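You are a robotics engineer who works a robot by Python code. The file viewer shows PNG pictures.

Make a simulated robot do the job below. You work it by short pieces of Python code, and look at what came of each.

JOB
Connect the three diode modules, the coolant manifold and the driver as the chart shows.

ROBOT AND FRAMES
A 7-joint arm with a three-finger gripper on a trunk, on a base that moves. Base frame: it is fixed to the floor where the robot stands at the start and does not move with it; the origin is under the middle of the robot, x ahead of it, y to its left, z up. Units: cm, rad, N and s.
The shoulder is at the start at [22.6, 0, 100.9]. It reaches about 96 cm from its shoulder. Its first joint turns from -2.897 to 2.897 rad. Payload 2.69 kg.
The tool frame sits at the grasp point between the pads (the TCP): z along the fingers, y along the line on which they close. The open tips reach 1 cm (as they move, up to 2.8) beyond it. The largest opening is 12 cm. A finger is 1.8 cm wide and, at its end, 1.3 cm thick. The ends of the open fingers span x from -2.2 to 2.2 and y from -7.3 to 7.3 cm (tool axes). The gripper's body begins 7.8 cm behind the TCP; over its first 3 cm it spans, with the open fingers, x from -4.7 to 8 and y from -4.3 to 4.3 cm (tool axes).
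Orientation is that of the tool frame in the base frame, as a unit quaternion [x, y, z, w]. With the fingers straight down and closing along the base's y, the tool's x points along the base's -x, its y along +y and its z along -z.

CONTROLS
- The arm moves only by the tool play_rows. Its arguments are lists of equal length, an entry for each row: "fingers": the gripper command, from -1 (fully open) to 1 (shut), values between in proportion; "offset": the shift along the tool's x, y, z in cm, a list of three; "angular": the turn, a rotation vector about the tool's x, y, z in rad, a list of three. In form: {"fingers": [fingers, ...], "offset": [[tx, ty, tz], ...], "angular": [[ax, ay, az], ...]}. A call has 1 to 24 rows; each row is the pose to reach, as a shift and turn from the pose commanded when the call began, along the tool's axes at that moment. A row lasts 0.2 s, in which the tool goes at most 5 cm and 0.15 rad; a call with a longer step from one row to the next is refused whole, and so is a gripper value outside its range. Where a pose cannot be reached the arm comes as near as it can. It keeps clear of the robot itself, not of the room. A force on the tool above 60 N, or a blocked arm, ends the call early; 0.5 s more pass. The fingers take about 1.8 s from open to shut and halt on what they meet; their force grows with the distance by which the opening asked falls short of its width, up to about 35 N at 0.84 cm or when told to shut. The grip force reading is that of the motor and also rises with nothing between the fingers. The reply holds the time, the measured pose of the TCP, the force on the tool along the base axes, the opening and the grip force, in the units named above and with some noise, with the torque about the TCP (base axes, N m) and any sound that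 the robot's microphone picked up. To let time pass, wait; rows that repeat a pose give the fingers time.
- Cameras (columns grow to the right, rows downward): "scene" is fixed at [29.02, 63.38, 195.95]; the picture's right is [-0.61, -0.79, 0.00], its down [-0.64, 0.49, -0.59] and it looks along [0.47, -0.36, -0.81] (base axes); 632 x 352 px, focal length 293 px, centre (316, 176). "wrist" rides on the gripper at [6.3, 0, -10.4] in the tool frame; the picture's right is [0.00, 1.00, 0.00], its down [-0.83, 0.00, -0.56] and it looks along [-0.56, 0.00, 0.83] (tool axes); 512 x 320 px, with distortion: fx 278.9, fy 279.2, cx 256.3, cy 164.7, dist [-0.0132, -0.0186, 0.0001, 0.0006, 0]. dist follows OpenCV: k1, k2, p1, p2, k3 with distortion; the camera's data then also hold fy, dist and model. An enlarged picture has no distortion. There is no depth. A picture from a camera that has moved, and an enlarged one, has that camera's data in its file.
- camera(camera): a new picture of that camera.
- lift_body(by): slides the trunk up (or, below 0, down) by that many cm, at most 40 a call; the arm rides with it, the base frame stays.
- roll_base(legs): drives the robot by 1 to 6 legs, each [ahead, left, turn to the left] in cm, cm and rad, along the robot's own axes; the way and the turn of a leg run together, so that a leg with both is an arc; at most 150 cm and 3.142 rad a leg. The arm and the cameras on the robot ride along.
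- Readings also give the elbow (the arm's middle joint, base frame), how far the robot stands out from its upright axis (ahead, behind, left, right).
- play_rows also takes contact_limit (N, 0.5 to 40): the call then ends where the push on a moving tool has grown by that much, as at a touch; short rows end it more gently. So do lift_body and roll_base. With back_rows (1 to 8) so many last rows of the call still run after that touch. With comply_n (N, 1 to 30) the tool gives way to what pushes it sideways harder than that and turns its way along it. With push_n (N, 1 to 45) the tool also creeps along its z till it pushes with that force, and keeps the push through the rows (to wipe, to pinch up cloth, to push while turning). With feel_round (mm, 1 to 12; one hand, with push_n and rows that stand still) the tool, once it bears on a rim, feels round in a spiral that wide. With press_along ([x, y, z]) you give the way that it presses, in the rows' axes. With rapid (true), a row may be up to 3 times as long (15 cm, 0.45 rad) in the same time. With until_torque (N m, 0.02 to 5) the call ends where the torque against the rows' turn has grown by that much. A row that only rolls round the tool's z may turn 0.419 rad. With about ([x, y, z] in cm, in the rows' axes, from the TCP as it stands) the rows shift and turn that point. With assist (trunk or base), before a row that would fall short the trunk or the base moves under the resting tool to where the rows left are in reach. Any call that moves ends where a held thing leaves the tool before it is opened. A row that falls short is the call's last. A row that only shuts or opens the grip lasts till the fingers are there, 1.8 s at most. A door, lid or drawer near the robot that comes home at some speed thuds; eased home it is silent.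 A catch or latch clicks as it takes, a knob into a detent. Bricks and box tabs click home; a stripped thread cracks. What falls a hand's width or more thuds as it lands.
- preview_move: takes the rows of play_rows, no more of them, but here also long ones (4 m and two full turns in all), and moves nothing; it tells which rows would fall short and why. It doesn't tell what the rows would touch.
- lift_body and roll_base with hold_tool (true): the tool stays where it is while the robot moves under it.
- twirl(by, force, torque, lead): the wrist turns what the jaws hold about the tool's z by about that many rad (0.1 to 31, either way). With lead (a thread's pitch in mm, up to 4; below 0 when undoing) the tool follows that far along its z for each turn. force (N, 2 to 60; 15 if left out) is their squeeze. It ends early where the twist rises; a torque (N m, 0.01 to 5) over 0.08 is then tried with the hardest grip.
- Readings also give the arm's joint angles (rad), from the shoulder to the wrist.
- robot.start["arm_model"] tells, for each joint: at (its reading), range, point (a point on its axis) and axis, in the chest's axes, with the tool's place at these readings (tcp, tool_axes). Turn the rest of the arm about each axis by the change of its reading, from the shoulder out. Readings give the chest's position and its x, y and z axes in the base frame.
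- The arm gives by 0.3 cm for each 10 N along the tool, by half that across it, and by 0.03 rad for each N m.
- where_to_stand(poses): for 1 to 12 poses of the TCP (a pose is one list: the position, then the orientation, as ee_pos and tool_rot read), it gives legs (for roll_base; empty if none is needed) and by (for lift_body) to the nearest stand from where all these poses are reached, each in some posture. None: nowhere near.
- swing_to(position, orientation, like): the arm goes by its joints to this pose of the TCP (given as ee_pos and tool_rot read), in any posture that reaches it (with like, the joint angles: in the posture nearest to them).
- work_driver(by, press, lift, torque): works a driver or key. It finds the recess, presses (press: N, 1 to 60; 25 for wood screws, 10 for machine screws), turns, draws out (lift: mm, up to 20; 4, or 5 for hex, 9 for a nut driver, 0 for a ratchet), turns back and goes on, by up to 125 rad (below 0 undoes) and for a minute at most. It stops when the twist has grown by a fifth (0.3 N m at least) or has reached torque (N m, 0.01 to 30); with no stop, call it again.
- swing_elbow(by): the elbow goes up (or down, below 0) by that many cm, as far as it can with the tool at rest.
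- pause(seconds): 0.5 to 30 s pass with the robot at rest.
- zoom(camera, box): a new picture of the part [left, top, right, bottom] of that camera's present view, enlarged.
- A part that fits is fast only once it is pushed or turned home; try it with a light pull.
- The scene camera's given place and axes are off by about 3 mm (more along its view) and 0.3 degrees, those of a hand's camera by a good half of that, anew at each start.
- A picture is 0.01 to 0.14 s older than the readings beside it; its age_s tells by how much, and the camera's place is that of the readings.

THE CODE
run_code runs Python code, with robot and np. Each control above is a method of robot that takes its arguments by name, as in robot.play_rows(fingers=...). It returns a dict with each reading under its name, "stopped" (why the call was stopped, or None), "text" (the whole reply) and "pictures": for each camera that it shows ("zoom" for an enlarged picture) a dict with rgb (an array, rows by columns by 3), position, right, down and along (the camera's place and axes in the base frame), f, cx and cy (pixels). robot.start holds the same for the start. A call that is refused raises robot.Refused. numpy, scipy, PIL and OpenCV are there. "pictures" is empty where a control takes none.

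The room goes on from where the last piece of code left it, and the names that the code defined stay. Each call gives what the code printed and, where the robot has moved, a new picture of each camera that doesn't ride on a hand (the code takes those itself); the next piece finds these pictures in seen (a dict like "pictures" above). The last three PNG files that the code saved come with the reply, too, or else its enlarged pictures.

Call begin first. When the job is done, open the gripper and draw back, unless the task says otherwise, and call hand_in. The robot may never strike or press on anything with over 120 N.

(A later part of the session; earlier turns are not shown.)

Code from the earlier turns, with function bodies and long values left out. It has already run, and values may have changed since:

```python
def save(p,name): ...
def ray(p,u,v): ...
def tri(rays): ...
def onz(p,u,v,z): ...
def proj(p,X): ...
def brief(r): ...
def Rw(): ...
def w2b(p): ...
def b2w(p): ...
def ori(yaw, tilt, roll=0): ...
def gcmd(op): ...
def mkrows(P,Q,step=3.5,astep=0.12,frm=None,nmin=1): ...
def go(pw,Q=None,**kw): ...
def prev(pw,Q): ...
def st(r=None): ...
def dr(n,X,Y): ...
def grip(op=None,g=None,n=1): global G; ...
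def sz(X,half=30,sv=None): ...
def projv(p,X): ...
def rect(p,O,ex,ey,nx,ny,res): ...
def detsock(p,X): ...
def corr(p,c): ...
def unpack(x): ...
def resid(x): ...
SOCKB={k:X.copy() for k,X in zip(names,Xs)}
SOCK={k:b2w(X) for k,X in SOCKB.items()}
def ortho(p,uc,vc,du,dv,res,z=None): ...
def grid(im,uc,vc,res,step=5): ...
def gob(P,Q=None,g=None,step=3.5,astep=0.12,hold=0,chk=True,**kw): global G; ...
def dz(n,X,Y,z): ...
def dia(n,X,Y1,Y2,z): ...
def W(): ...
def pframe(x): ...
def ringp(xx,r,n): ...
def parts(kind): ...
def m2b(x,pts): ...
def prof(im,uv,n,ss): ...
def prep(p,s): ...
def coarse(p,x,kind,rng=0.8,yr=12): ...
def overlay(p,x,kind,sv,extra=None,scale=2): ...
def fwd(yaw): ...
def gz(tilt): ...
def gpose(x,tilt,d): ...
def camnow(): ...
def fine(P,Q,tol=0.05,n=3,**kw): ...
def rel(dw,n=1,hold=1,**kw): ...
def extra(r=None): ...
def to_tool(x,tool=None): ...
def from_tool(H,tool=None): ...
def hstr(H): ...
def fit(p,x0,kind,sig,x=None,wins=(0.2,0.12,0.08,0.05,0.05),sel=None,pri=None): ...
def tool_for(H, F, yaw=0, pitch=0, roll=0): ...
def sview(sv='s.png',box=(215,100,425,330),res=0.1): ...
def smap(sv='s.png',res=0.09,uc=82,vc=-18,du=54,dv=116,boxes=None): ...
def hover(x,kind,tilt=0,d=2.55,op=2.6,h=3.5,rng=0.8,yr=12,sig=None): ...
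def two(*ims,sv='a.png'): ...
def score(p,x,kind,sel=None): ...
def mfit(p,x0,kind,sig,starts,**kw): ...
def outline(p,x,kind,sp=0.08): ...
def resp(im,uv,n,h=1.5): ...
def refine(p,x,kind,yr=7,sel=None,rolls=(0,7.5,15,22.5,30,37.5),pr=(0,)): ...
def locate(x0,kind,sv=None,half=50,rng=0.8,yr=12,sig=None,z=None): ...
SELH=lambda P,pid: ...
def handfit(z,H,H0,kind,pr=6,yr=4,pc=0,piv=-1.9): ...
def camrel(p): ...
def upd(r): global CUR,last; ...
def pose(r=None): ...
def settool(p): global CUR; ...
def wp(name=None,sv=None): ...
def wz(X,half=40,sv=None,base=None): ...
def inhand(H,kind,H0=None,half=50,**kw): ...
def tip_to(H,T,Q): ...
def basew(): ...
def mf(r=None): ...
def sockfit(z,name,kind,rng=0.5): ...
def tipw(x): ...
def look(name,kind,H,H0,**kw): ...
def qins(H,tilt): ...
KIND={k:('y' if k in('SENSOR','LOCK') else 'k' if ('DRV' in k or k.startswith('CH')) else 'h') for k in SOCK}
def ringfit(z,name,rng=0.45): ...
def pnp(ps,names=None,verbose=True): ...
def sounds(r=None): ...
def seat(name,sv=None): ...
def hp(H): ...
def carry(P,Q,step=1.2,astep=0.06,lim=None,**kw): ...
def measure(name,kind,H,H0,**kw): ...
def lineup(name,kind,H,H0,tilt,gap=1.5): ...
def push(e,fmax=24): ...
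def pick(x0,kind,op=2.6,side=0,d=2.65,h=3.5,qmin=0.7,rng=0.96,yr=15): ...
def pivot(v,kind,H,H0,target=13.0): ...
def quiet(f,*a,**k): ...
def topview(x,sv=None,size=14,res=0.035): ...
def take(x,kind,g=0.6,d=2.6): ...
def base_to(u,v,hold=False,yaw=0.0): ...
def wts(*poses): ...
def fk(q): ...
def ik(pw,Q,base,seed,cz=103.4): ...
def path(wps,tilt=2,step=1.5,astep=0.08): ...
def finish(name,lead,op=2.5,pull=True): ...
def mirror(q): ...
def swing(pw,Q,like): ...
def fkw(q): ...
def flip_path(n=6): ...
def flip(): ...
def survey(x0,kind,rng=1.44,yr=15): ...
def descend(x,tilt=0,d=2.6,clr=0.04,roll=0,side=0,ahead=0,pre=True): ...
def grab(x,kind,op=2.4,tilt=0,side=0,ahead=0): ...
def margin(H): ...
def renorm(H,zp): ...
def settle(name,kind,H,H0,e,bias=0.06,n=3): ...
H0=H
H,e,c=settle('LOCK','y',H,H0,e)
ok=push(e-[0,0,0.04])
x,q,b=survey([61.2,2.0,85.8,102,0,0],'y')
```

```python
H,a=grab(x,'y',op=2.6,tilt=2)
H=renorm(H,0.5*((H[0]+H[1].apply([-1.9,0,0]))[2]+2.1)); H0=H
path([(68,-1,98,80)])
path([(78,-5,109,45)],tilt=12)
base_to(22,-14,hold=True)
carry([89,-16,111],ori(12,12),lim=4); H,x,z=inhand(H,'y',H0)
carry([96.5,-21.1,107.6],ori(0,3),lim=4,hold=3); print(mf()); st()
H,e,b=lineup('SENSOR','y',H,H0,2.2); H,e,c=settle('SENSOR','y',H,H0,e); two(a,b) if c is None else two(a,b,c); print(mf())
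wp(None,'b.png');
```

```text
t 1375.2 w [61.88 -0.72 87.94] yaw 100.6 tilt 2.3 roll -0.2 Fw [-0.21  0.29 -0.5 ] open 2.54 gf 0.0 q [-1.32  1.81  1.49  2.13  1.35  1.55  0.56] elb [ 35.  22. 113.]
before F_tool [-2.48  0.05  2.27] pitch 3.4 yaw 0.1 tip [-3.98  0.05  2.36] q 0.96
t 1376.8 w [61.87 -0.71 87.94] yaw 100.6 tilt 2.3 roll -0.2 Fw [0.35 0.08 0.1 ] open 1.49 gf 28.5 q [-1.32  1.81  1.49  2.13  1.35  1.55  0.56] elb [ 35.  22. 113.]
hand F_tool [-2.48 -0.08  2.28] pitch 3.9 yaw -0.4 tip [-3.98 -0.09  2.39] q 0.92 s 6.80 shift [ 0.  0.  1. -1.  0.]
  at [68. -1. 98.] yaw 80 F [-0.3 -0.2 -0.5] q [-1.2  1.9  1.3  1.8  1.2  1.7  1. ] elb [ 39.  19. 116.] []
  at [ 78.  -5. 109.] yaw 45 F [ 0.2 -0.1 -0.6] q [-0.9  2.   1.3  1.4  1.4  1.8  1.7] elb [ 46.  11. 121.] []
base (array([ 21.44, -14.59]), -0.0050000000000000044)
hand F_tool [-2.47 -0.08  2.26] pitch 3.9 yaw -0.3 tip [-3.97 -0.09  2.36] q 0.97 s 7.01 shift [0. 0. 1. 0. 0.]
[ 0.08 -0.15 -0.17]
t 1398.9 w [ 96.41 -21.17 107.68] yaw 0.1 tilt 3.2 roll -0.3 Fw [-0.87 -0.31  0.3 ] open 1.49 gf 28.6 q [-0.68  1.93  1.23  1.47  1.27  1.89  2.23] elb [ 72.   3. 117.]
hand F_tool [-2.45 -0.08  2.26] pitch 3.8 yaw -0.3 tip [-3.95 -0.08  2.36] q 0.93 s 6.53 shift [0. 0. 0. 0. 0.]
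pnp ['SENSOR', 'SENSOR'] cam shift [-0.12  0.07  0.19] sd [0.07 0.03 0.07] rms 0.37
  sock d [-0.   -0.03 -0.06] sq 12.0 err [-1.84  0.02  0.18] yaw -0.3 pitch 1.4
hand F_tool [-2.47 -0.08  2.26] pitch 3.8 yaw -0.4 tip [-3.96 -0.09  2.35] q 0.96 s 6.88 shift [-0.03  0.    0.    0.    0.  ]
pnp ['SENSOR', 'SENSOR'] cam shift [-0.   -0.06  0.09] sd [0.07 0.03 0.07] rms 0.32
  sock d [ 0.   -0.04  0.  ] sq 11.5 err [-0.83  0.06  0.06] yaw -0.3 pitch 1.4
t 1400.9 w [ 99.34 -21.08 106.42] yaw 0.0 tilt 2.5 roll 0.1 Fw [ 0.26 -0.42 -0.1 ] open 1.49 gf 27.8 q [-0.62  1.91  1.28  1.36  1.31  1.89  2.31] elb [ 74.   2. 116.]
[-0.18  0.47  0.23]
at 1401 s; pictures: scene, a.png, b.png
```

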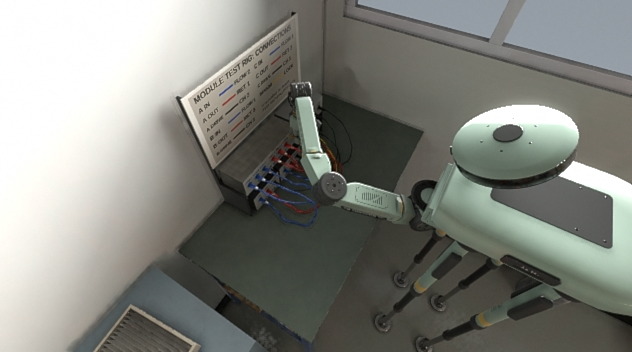

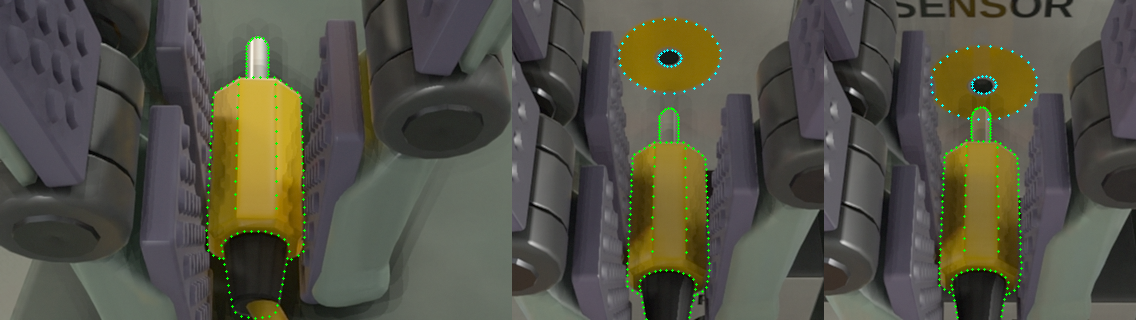

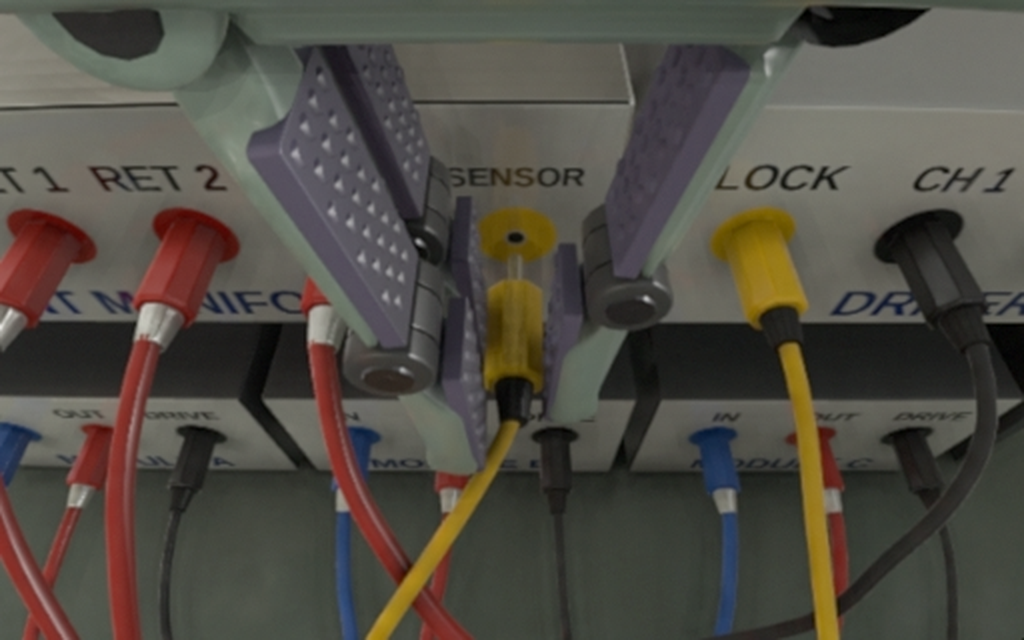

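```python
print(e, st())
ok=push(e-[0,0.02,0.05])
print('ok',ok)
if ok:
    a=finish('SENSOR','Y',op=2.4); two(a)
else: wz(SOCKB['SENSOR'],50,'a.png')
```

```text
t 1400.9 w [ 99.34 -21.08 106.42] yaw 0.0 tilt 2.5 roll 0.1 Fw [ 0.26 -0.42 -0.1 ] open 1.49 gf 27.8 q [-0.62  1.91  1.28  1.36  1.31  1.89  2.31] elb [ 74.   2. 116.]
[-0.83  0.06  0.06] None
  depth -0.13 [-10.34   1.54  -1.07] []
ok False
at 1403 s; pictures: scene, a.png
```

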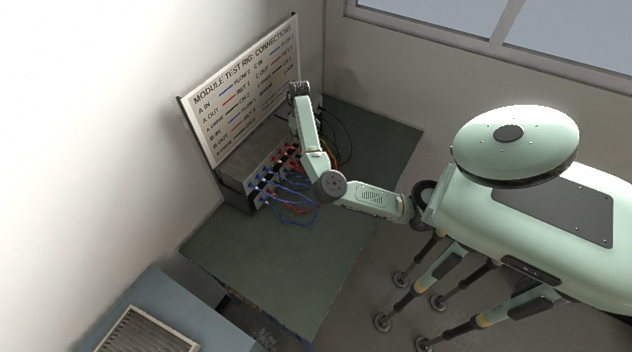

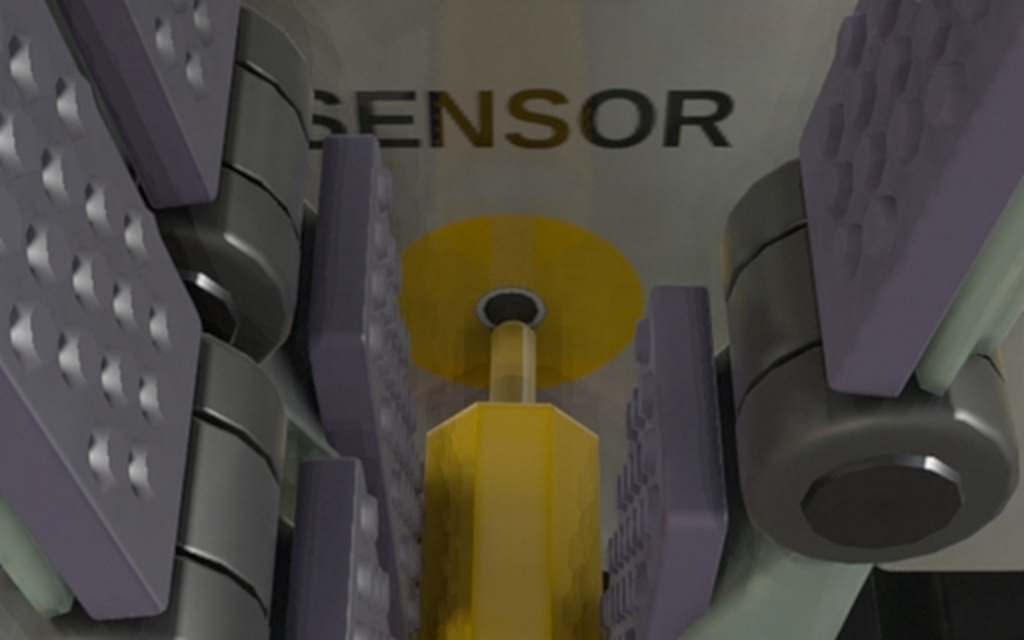

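```python
st()
print(SOCK['SENSOR'], H, H0)
```

```text
t 1402.9 w [ 99.88 -21.01 106.46] yaw 0.0 tilt 1.7 roll 0.3 Fw [-10.76   0.74   0.  ] open 1.49 gf 28.3 q [-0.6   1.91  1.29  1.32  1.32  1.9   2.33] elb [ 74.   1. 117.]
[104.07 -21.1  104.36] (array([-2.47, -0.08,  2.26]), Rotation.from_matrix(array([[-1.  , -0.03, -0.06],
                            [-0.01,  0.91, -0.41],
                            [ 0.07, -0.41, -0.91]]))) (array([-2.47, -0.08,  2.26]), Rotation.from_matrix(array([[-1.  , -0.03, -0.06],
                            [-0.01,  0.92, -0.38],
                            [ 0.07, -0.38, -0.92]])))
at 1403 s; pictures: none, as the robot has not moved
```

```python
rel([-0.65,0,0],n=2,hold=3); st()
H,x,e,a=measure('SENSOR','Y' if KIND['SENSOR']=='Y' else KIND['SENSOR'],H,H0,pr=3,yr=3)
print(KIND['SENSOR'],x,e)
two(a,sv='a.png')
z=wz(SOCKB['SENSOR'],40,'b.png')
```

```text
t 1404.0 w [ 99.64 -21.02 106.54] yaw 0.0 tilt 2.3 roll 0.0 Fw [-0.69  0.16  0.6 ] open 1.49 gf 28.4 q [-0.61  1.91  1.28  1.34  1.32  1.89  2.31] elb [ 74.   1. 117.]
hand F_tool [-2.46 -0.08  2.26] pitch 3.8 yaw -0.5 tip [-3.96 -0.1   2.35] q 0.95 s 6.85 shift [0. 0. 0. 0. 0.]
pnp ['SENSOR', 'SENSOR'] cam shift [-0.08  0.06  0.09] sd [0.06 0.03 0.07] rms 0.41
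  sock d [ 0.   -0.05  0.01] sq 11.3 err [-0.5  -0.02  0.01] yaw -0.5 pitch 1.4
y [102.15 -21.22 104.33  -0.53   1.42  24.54] [-0.5  -0.02  0.01]
at 1404 s; pictures: scene, a.png, b.png
```

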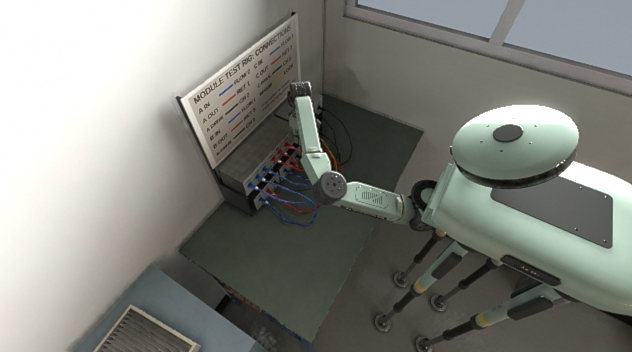

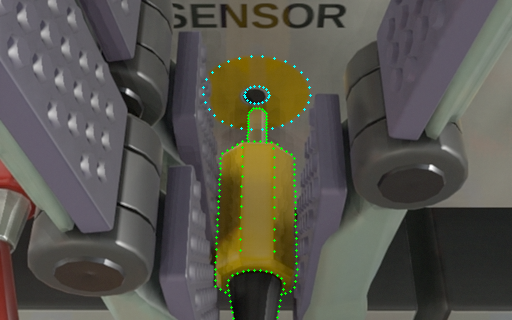

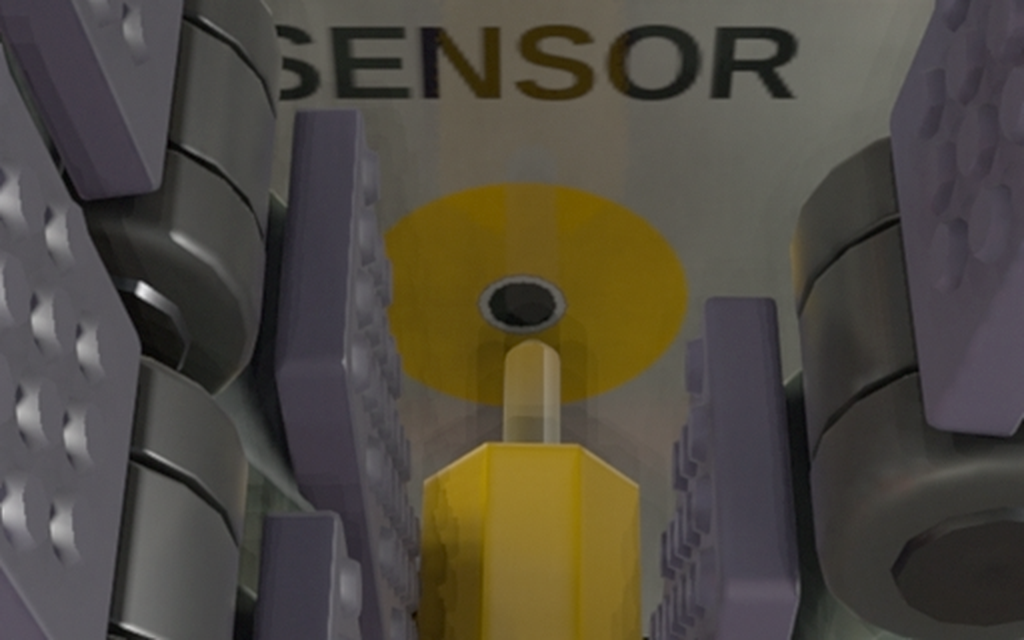

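```python
r0=rel([0,0,0],n=1,hold=6); print(r0['text']); print([k for k in r0])
for i in range(4):
    r=rel([0.12,0,0],n=1,hold=5); print(W(),mf())
    if mf()[0]<-5: break
print(r['text'])
z=wz(SOCKB['SENSOR'],40,'b.png'); wp(sv='a.png')
```

```text
clock: 1405.5
ee_pos: [100.5, 16.43, 106.54]
tool_rot: [-0.185, 0.983, 0.005, 0.02]
contact_force: [-0.6, -0.1, 0.1]
mean force: [-0.22, 0.09, -0.03]
wrist_torque: [0.03, -0.01, -0.03]
opening: 1.49
gripper_force: 28.5
joint angles: [-0.611, 1.913, 1.283, 1.344, 1.318, 1.887, 2.313]
elbow: [68.12, 28.02, 117.05]
joints allow a turn about the tool's z of: [0.698, -5.411]
trunk travel left (down, up): [-61.6, -0.2]
robot x, y, heading: [25.27, -5.85, 0.365]
stands out: [82.6, 30.6, 30.6, 30.6]
chest position: [37.27, -1.15, 103.82]
chest axes: [[0.9351, 0.3544, 0.0], [-0.3544, 0.9351, 0.0], [0.0, 0.0, 1.0]]
['stopped', 'text', 'clock', 'ee_pos', 'tool_rot', 'contact_force', 'mean force', 'wrist_torque', 'opening', 'gripper_force', 'joint angles', 'elbow', "joints allow a turn about the tool's z of", 'trunk travel left (down, up)', 'robot x, y, heading', 'stands out', 'chest position', 'chest axes', 'pictures']
[ 99.77 -21.07 106.44] [-0.48  0.24  0.08]
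[ 99.92 -21.09 106.42] [-0.13  0.28 -0.05]
[ 99.93 -21.1  106.44] [-3.84  0.63 -0.16]
[ 99.95 -21.09 106.46] [-6.65  0.48 -0.43]
clock: 1410.7
ee_pos: [100.81, 16.48, 106.46]
tool_rot: [-0.183, 0.983, 0.004, 0.017]
contact_force: [-4.7, -1.4, 0.6]
mean force: [-6.37, -1.96, -0.43]
wrist_torque: [-0.07, 0.13, 0.02]
opening: 1.49
gripper_force: 28.4
joint angles: [-0.6, 1.913, 1.288, 1.323, 1.318, 1.894, 2.325]
elbow: [68.29, 27.93, 117.13]
joints allow a turn about the tool's z of: [0.698, -5.411]
trunk travel left (down, up): [-61.6, -0.2]
robot x, y, heading: [25.26, -5.85, 0.365]
stands out: [83.0, 30.6, 30.6, 30.6]
chest position: [37.23, -1.16, 103.82]
chest axes: [[0.9351, 0.3544, 0.0005], [-0.3544, 0.9351, 0.0], [-0.0005, -0.0002, 1.0]]
at 1411 s; pictures: scene, b.png, a.png
```

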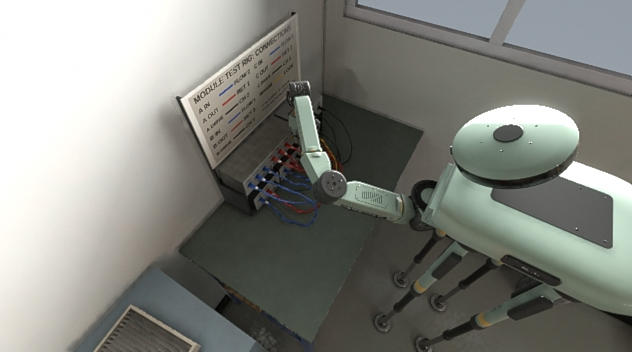

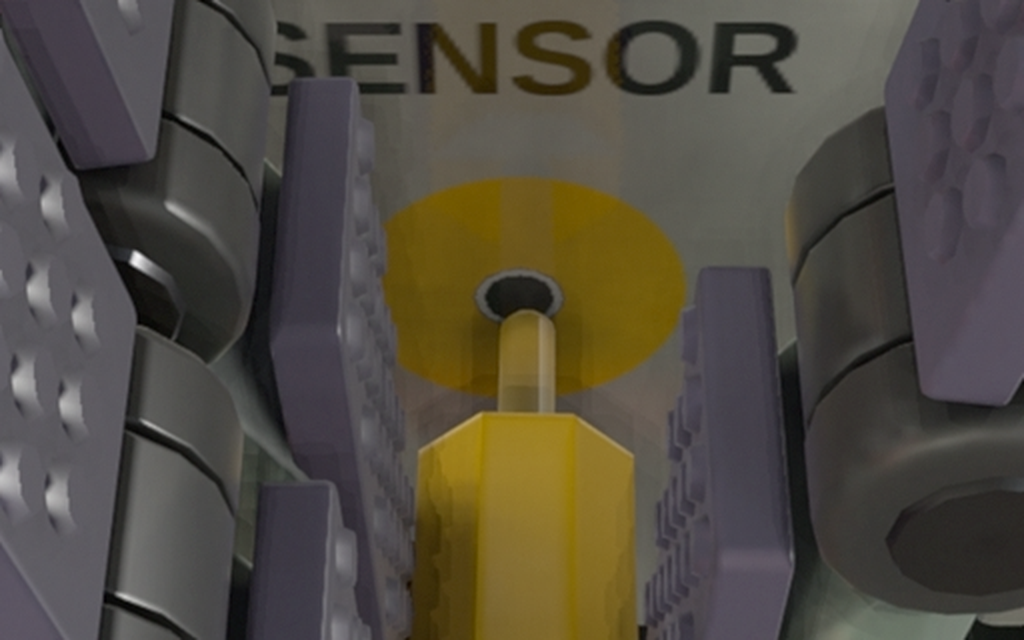

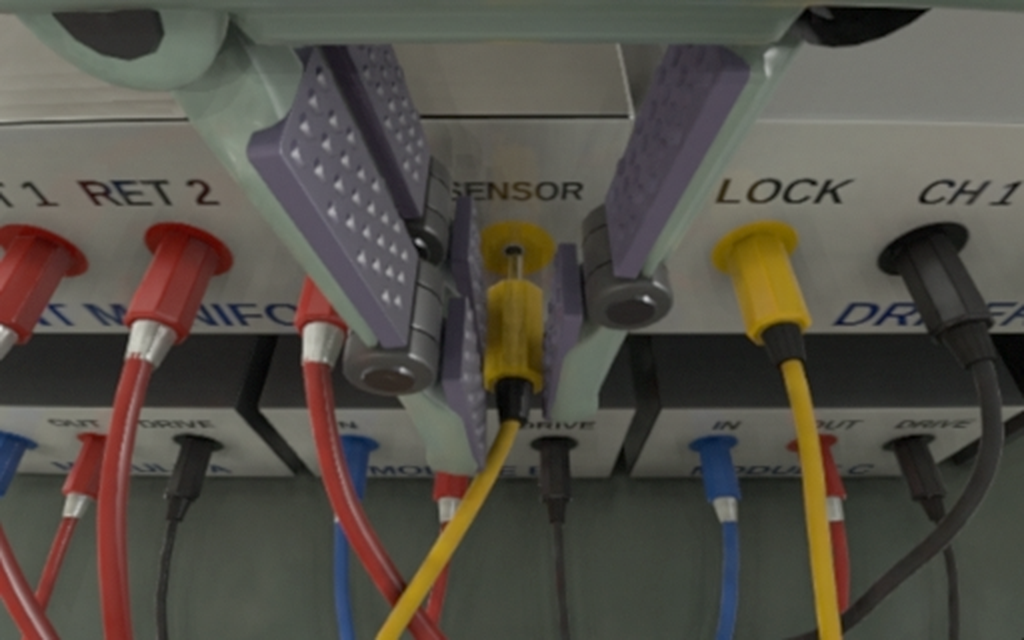

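```python
wc=W().copy()
rel([-0.6,0,0],n=2,hold=2); rel([0,0.05,0.2],n=1,hold=3); st()
e2=W()-np.array([wc[0]-0.02,wc[1]+0.05,wc[2]+0.2]); print(e2)
ok=push(e2)
print('ok',ok); st()
if ok:
    a=finish('SENSOR','Y',op=2.4); two(a)
else: wz(SOCKB['SENSOR'],40,'a.png')
```

```text
t 1412.5 w [ 99.54 -21.15 106.61] yaw 0.0 tilt 2.4 roll 0.3 Fw [-0.4  -0.49 -0.3 ] open 1.49 gf 28.3 q [-0.61  1.92  1.28  1.34  1.32  1.89  2.31] elb [ 74.   2. 117.]
[-0.25 -0.09 -0.15]
  depth -0.03 [-0.14  0.09 -0.3 ] []
  depth 0.25 [-0.63 -0.23 -0.49] []
  depth 0.49 [-3.12 -0.45 -2.34] []
  depth 0.78 [-3.15 -1.31 -0.96] []
  depth 1.02 [-7.18 -1.17 -2.92] []
  depth 1.13 [-10.18   0.11  -1.41] []
  depth 1.13 [-12.09  -0.17  -1.84] []
  depth 1.49 [-9.27 -0.17 -1.85] ['heard: snap']
ok True
t 1422.2 w [101.28 -21.03 106.78] yaw -0.1 tilt 1.9 roll 0.0 Fw [-8.48 -1.11 -1.6 ] open 1.49 gf 28.2 q [-0.56  1.92  1.3   1.24  1.33  1.9   2.37] elb [ 74.   0. 117.]
  home [101.43 -21.08 106.77] [-12.86  -0.17  -1.57] []
  pull [-0.04  0.01 -0.05] [ 3.23 -2.16 -0.84] []
seat SENSOR gap -0.04 [-0.85 -0.4  24.19] q 0.93
at 1431 s; pictures: scene, a.png
```

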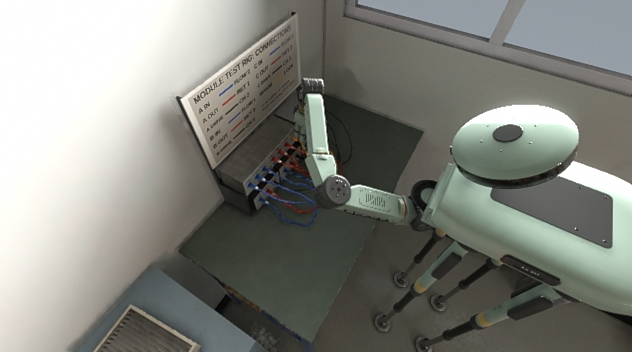

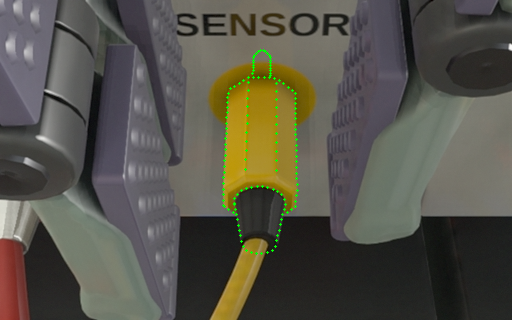

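```python
go([92,-20,114],ori(0,22)); st(); print(sounds())
base_to(4,-12); st(); print(sounds())
wp(sv='a.png')
sz(w2b([98,-18,97]),55,'b.png')
```

```text
t 1431.6 w [ 91.84 -20.   114.17] yaw -0.1 tilt 22.2 roll -0.0 Fw [ 0.34 -0.24  0.4 ] open 2.33 gf 0.0 q [-0.9   2.    1.02  1.79  1.35  1.77  2.11] elb [ 67.   8. 120.]
[]
base (array([  4.15, -11.99]), -0.0040000000000000036)
t 1433.3 w [ 74.52 -17.29 114.11] yaw 0.2 tilt 21.9 roll -0.0 Fw [-0.11 -0.28  0.2 ] open 2.33 gf 0.0 q [-0.9   2.    1.02  1.78  1.34  1.77  2.11] elb [ 49.  11. 120.]
[]
at 1433 s; pictures: scene, a.png, b.png
```

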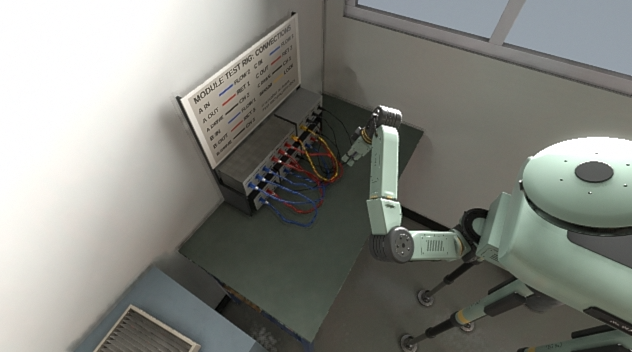

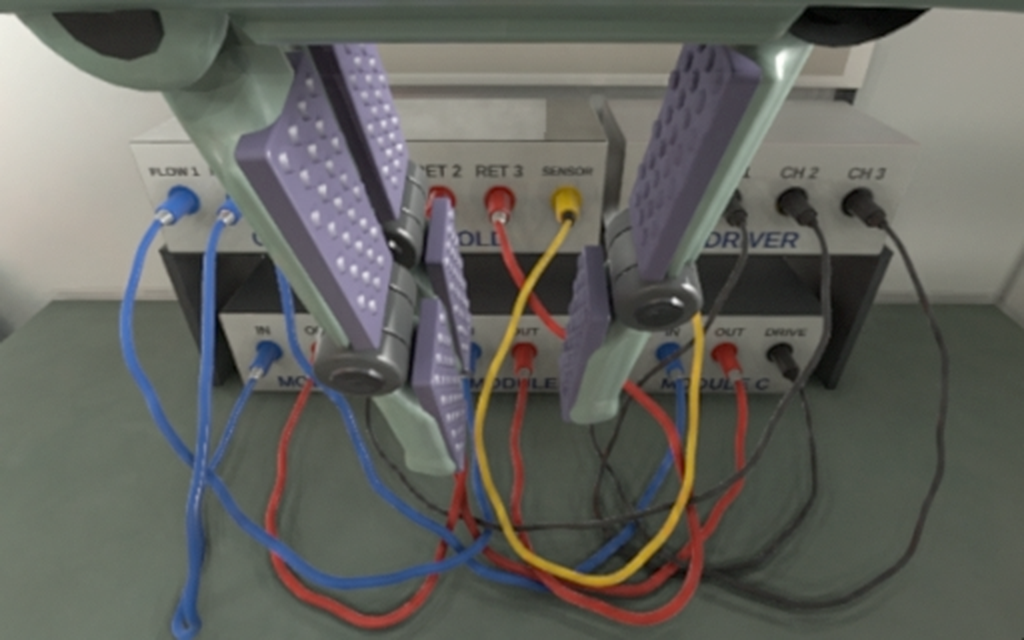

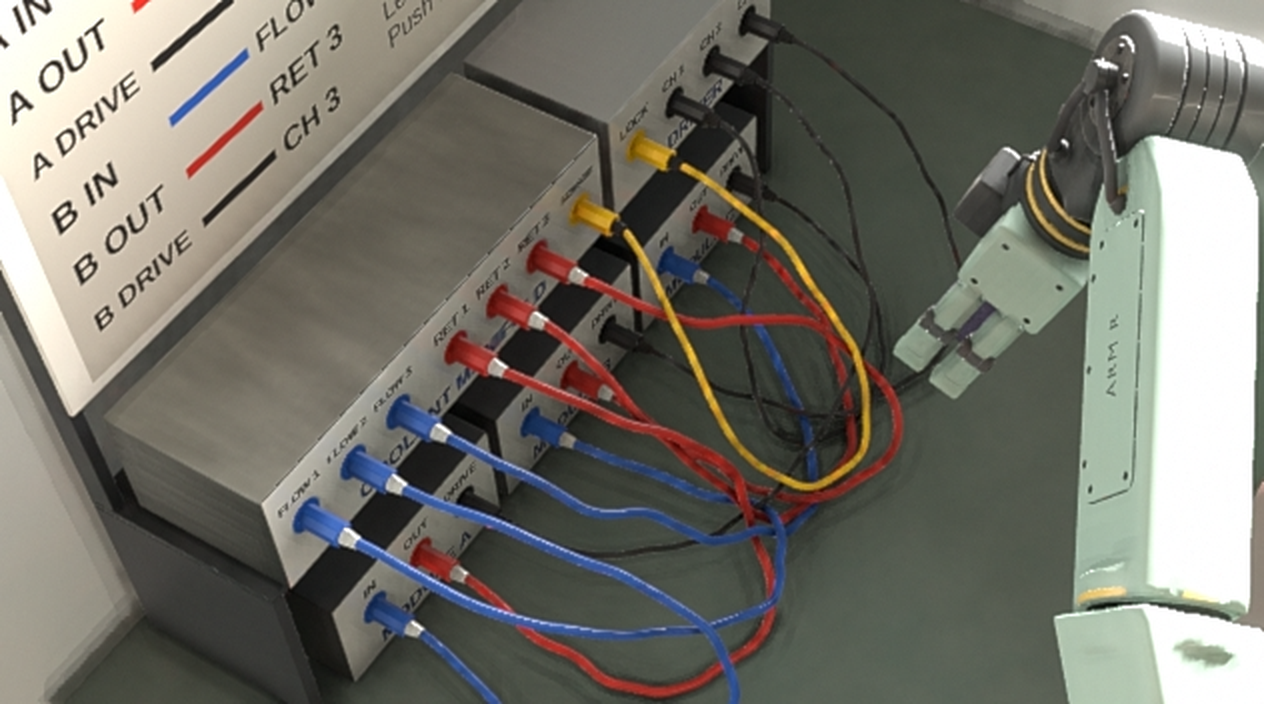

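```python
grip(g=-1); st(); print(sounds())
robot.pause(seconds=3)
wp(sv='a.png')
wz(w2b([103,-6,97]),75,'b.png')
wz(w2b([103,-30,97]),75,'c.png')
```

```text
t 1435.7 w [ 74.43 -17.18 114.6 ] yaw 0.2 tilt 21.9 roll -0.0 Fw [ 0.17  0.15 -0.8 ] open 11.95 gf 0.0 q [-0.9   2.    1.01  1.77  1.34  1.78  2.12] elb [ 49.  11. 121.]
[]
at 1439 s; pictures: scene, a.png, b.png, c.png
```

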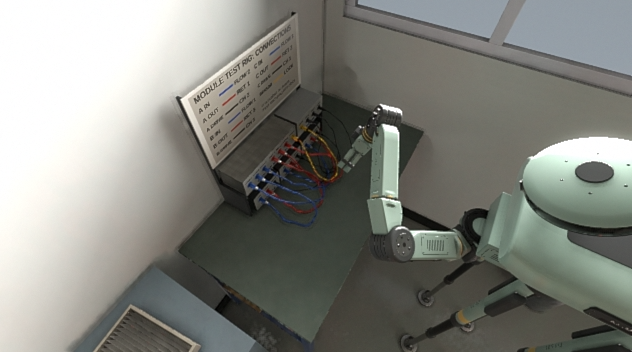

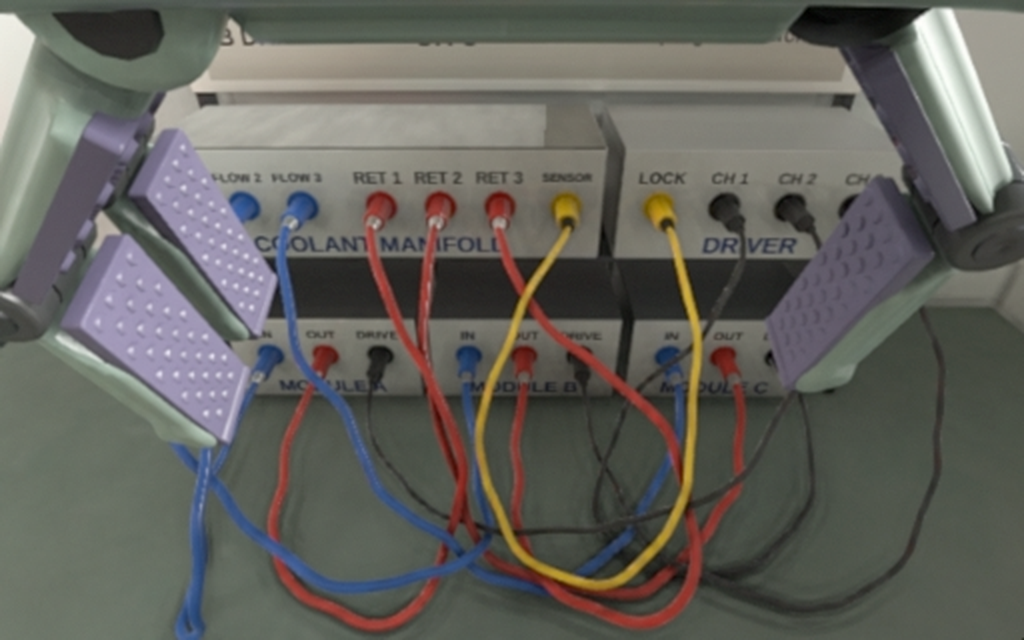

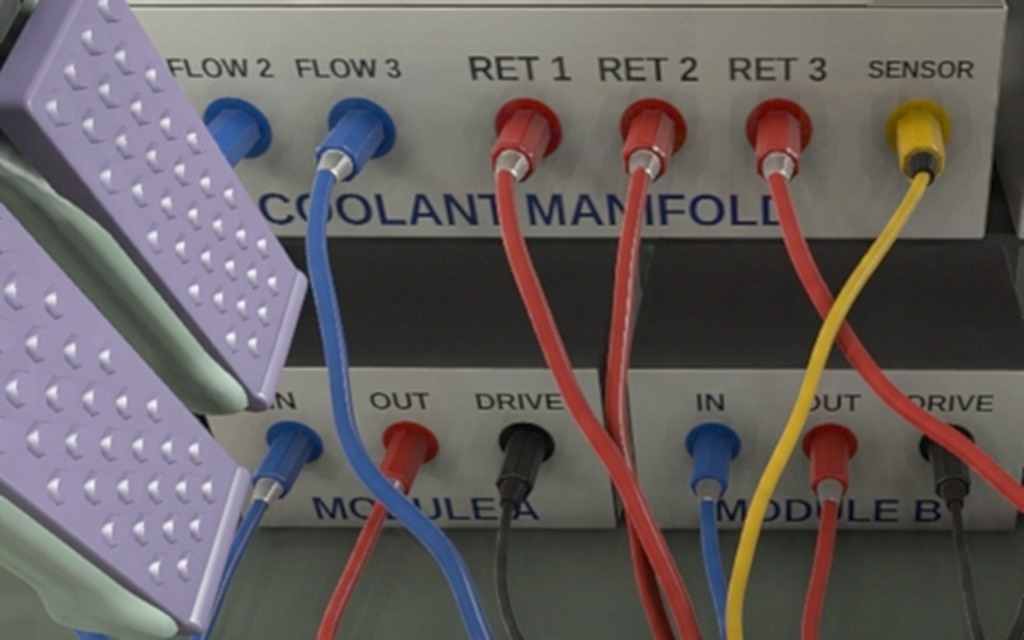

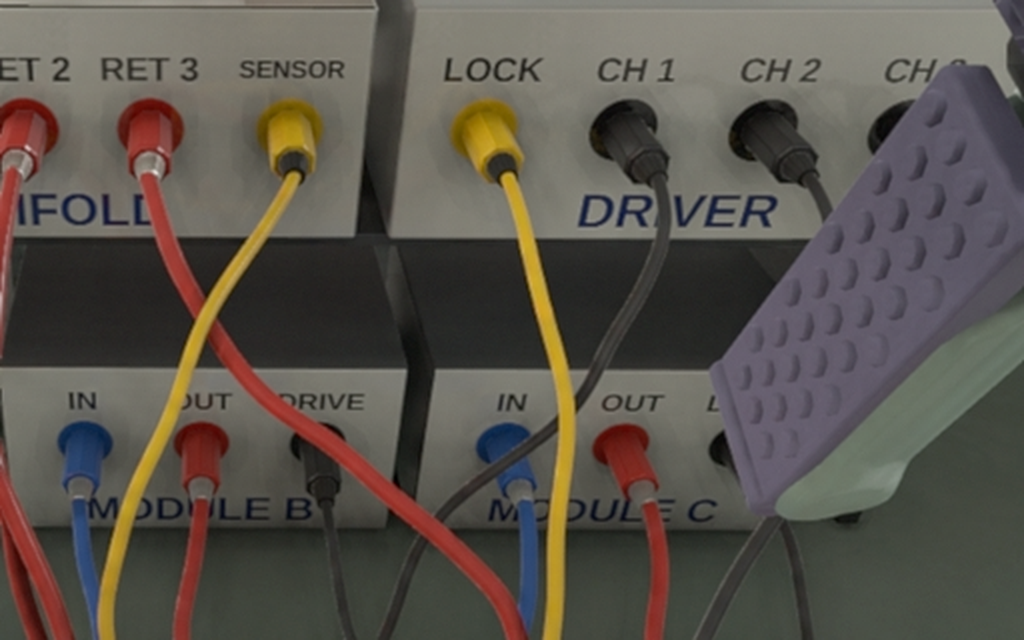

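```python
base_to(-3,-10); st(); print(sounds())
r=robot.pause(seconds=2); print(r['mean force'])
sz(w2b([112,-18,125]),75,'a.png')
sz(w2b([92,-18,93]),65,'b.png')
wz(w2b([95,-18,93]),110,'c.png')
```

```text
base (array([ -3.18, -10.46]), 0.0010000000000000009)
t 1440.1 w [ 67.2  -15.55 114.63] yaw 0.3 tilt 21.9 roll -0.1 Fw [ 0.5   0.45 -0.1 ] open 11.95 gf 0.1 q [-0.9   2.    1.01  1.77  1.34  1.78  2.12] elb [ 42.  12. 121.]
[]
[0.15, -0.04, 0.09]
at 1442 s; pictures: scene, a.png, b.png, c.png
```

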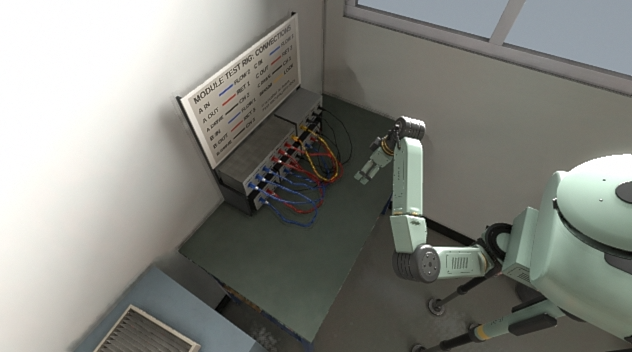

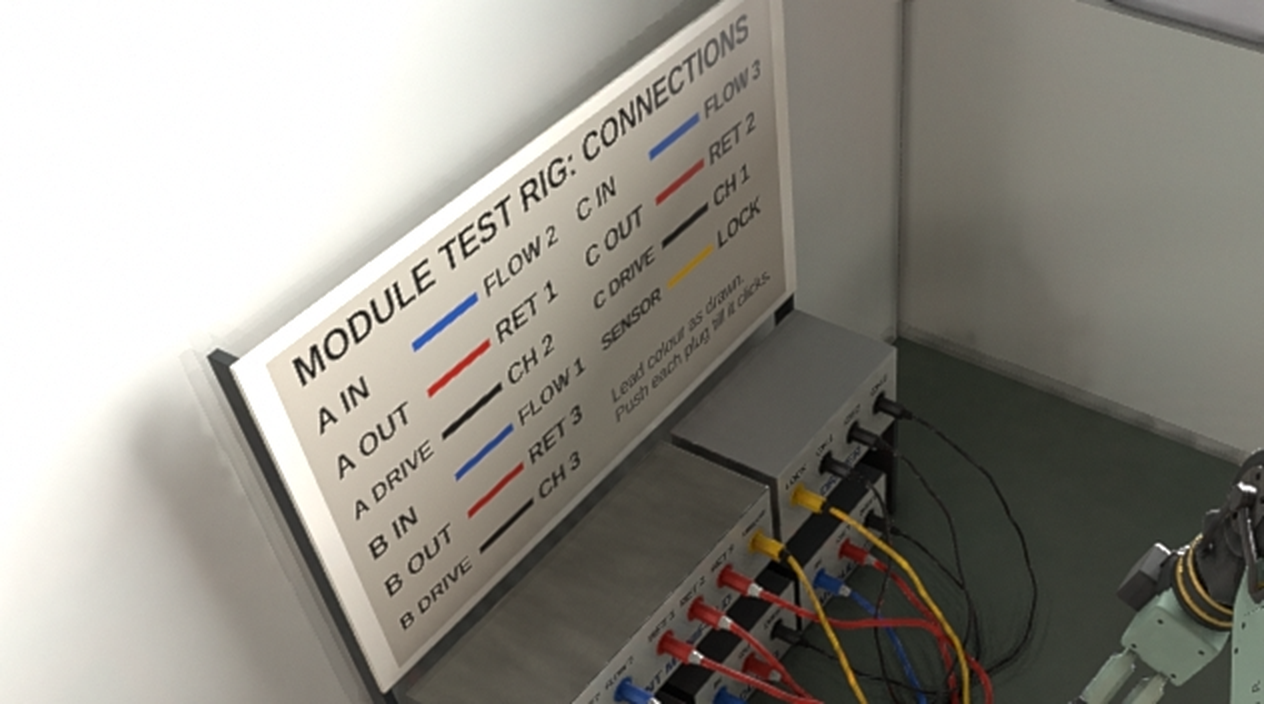

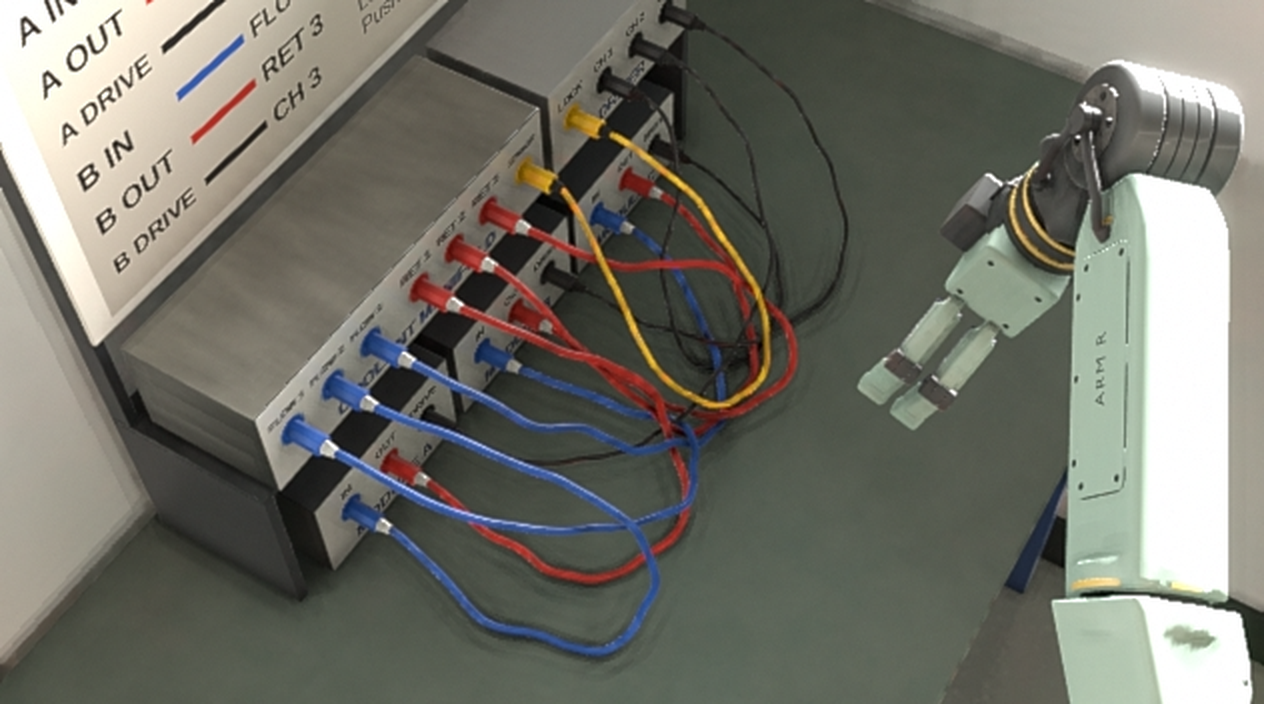

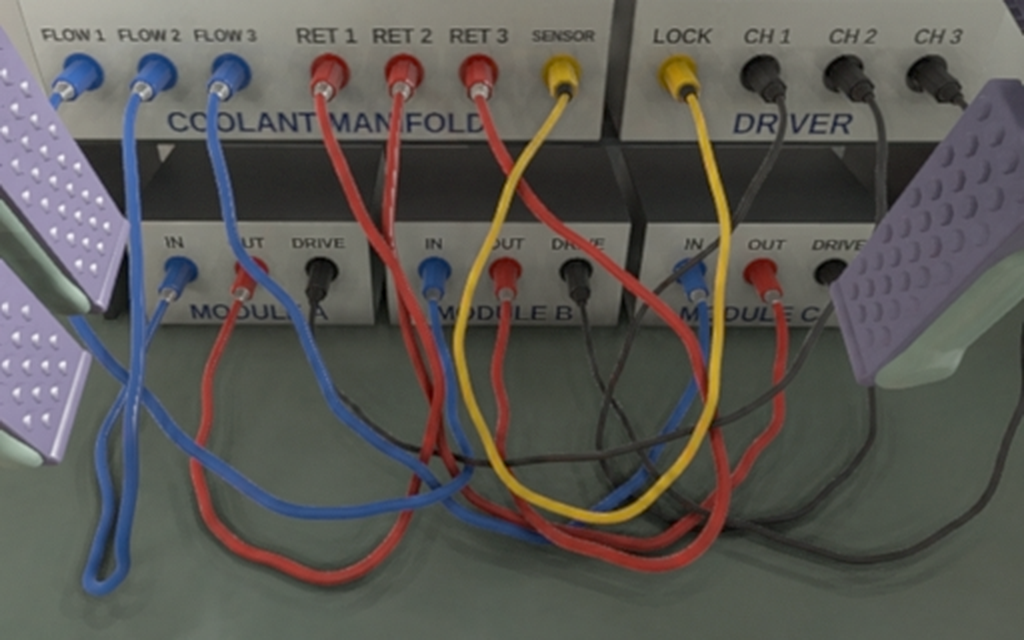

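Request:
hand_in()

```text
Handed in.
```

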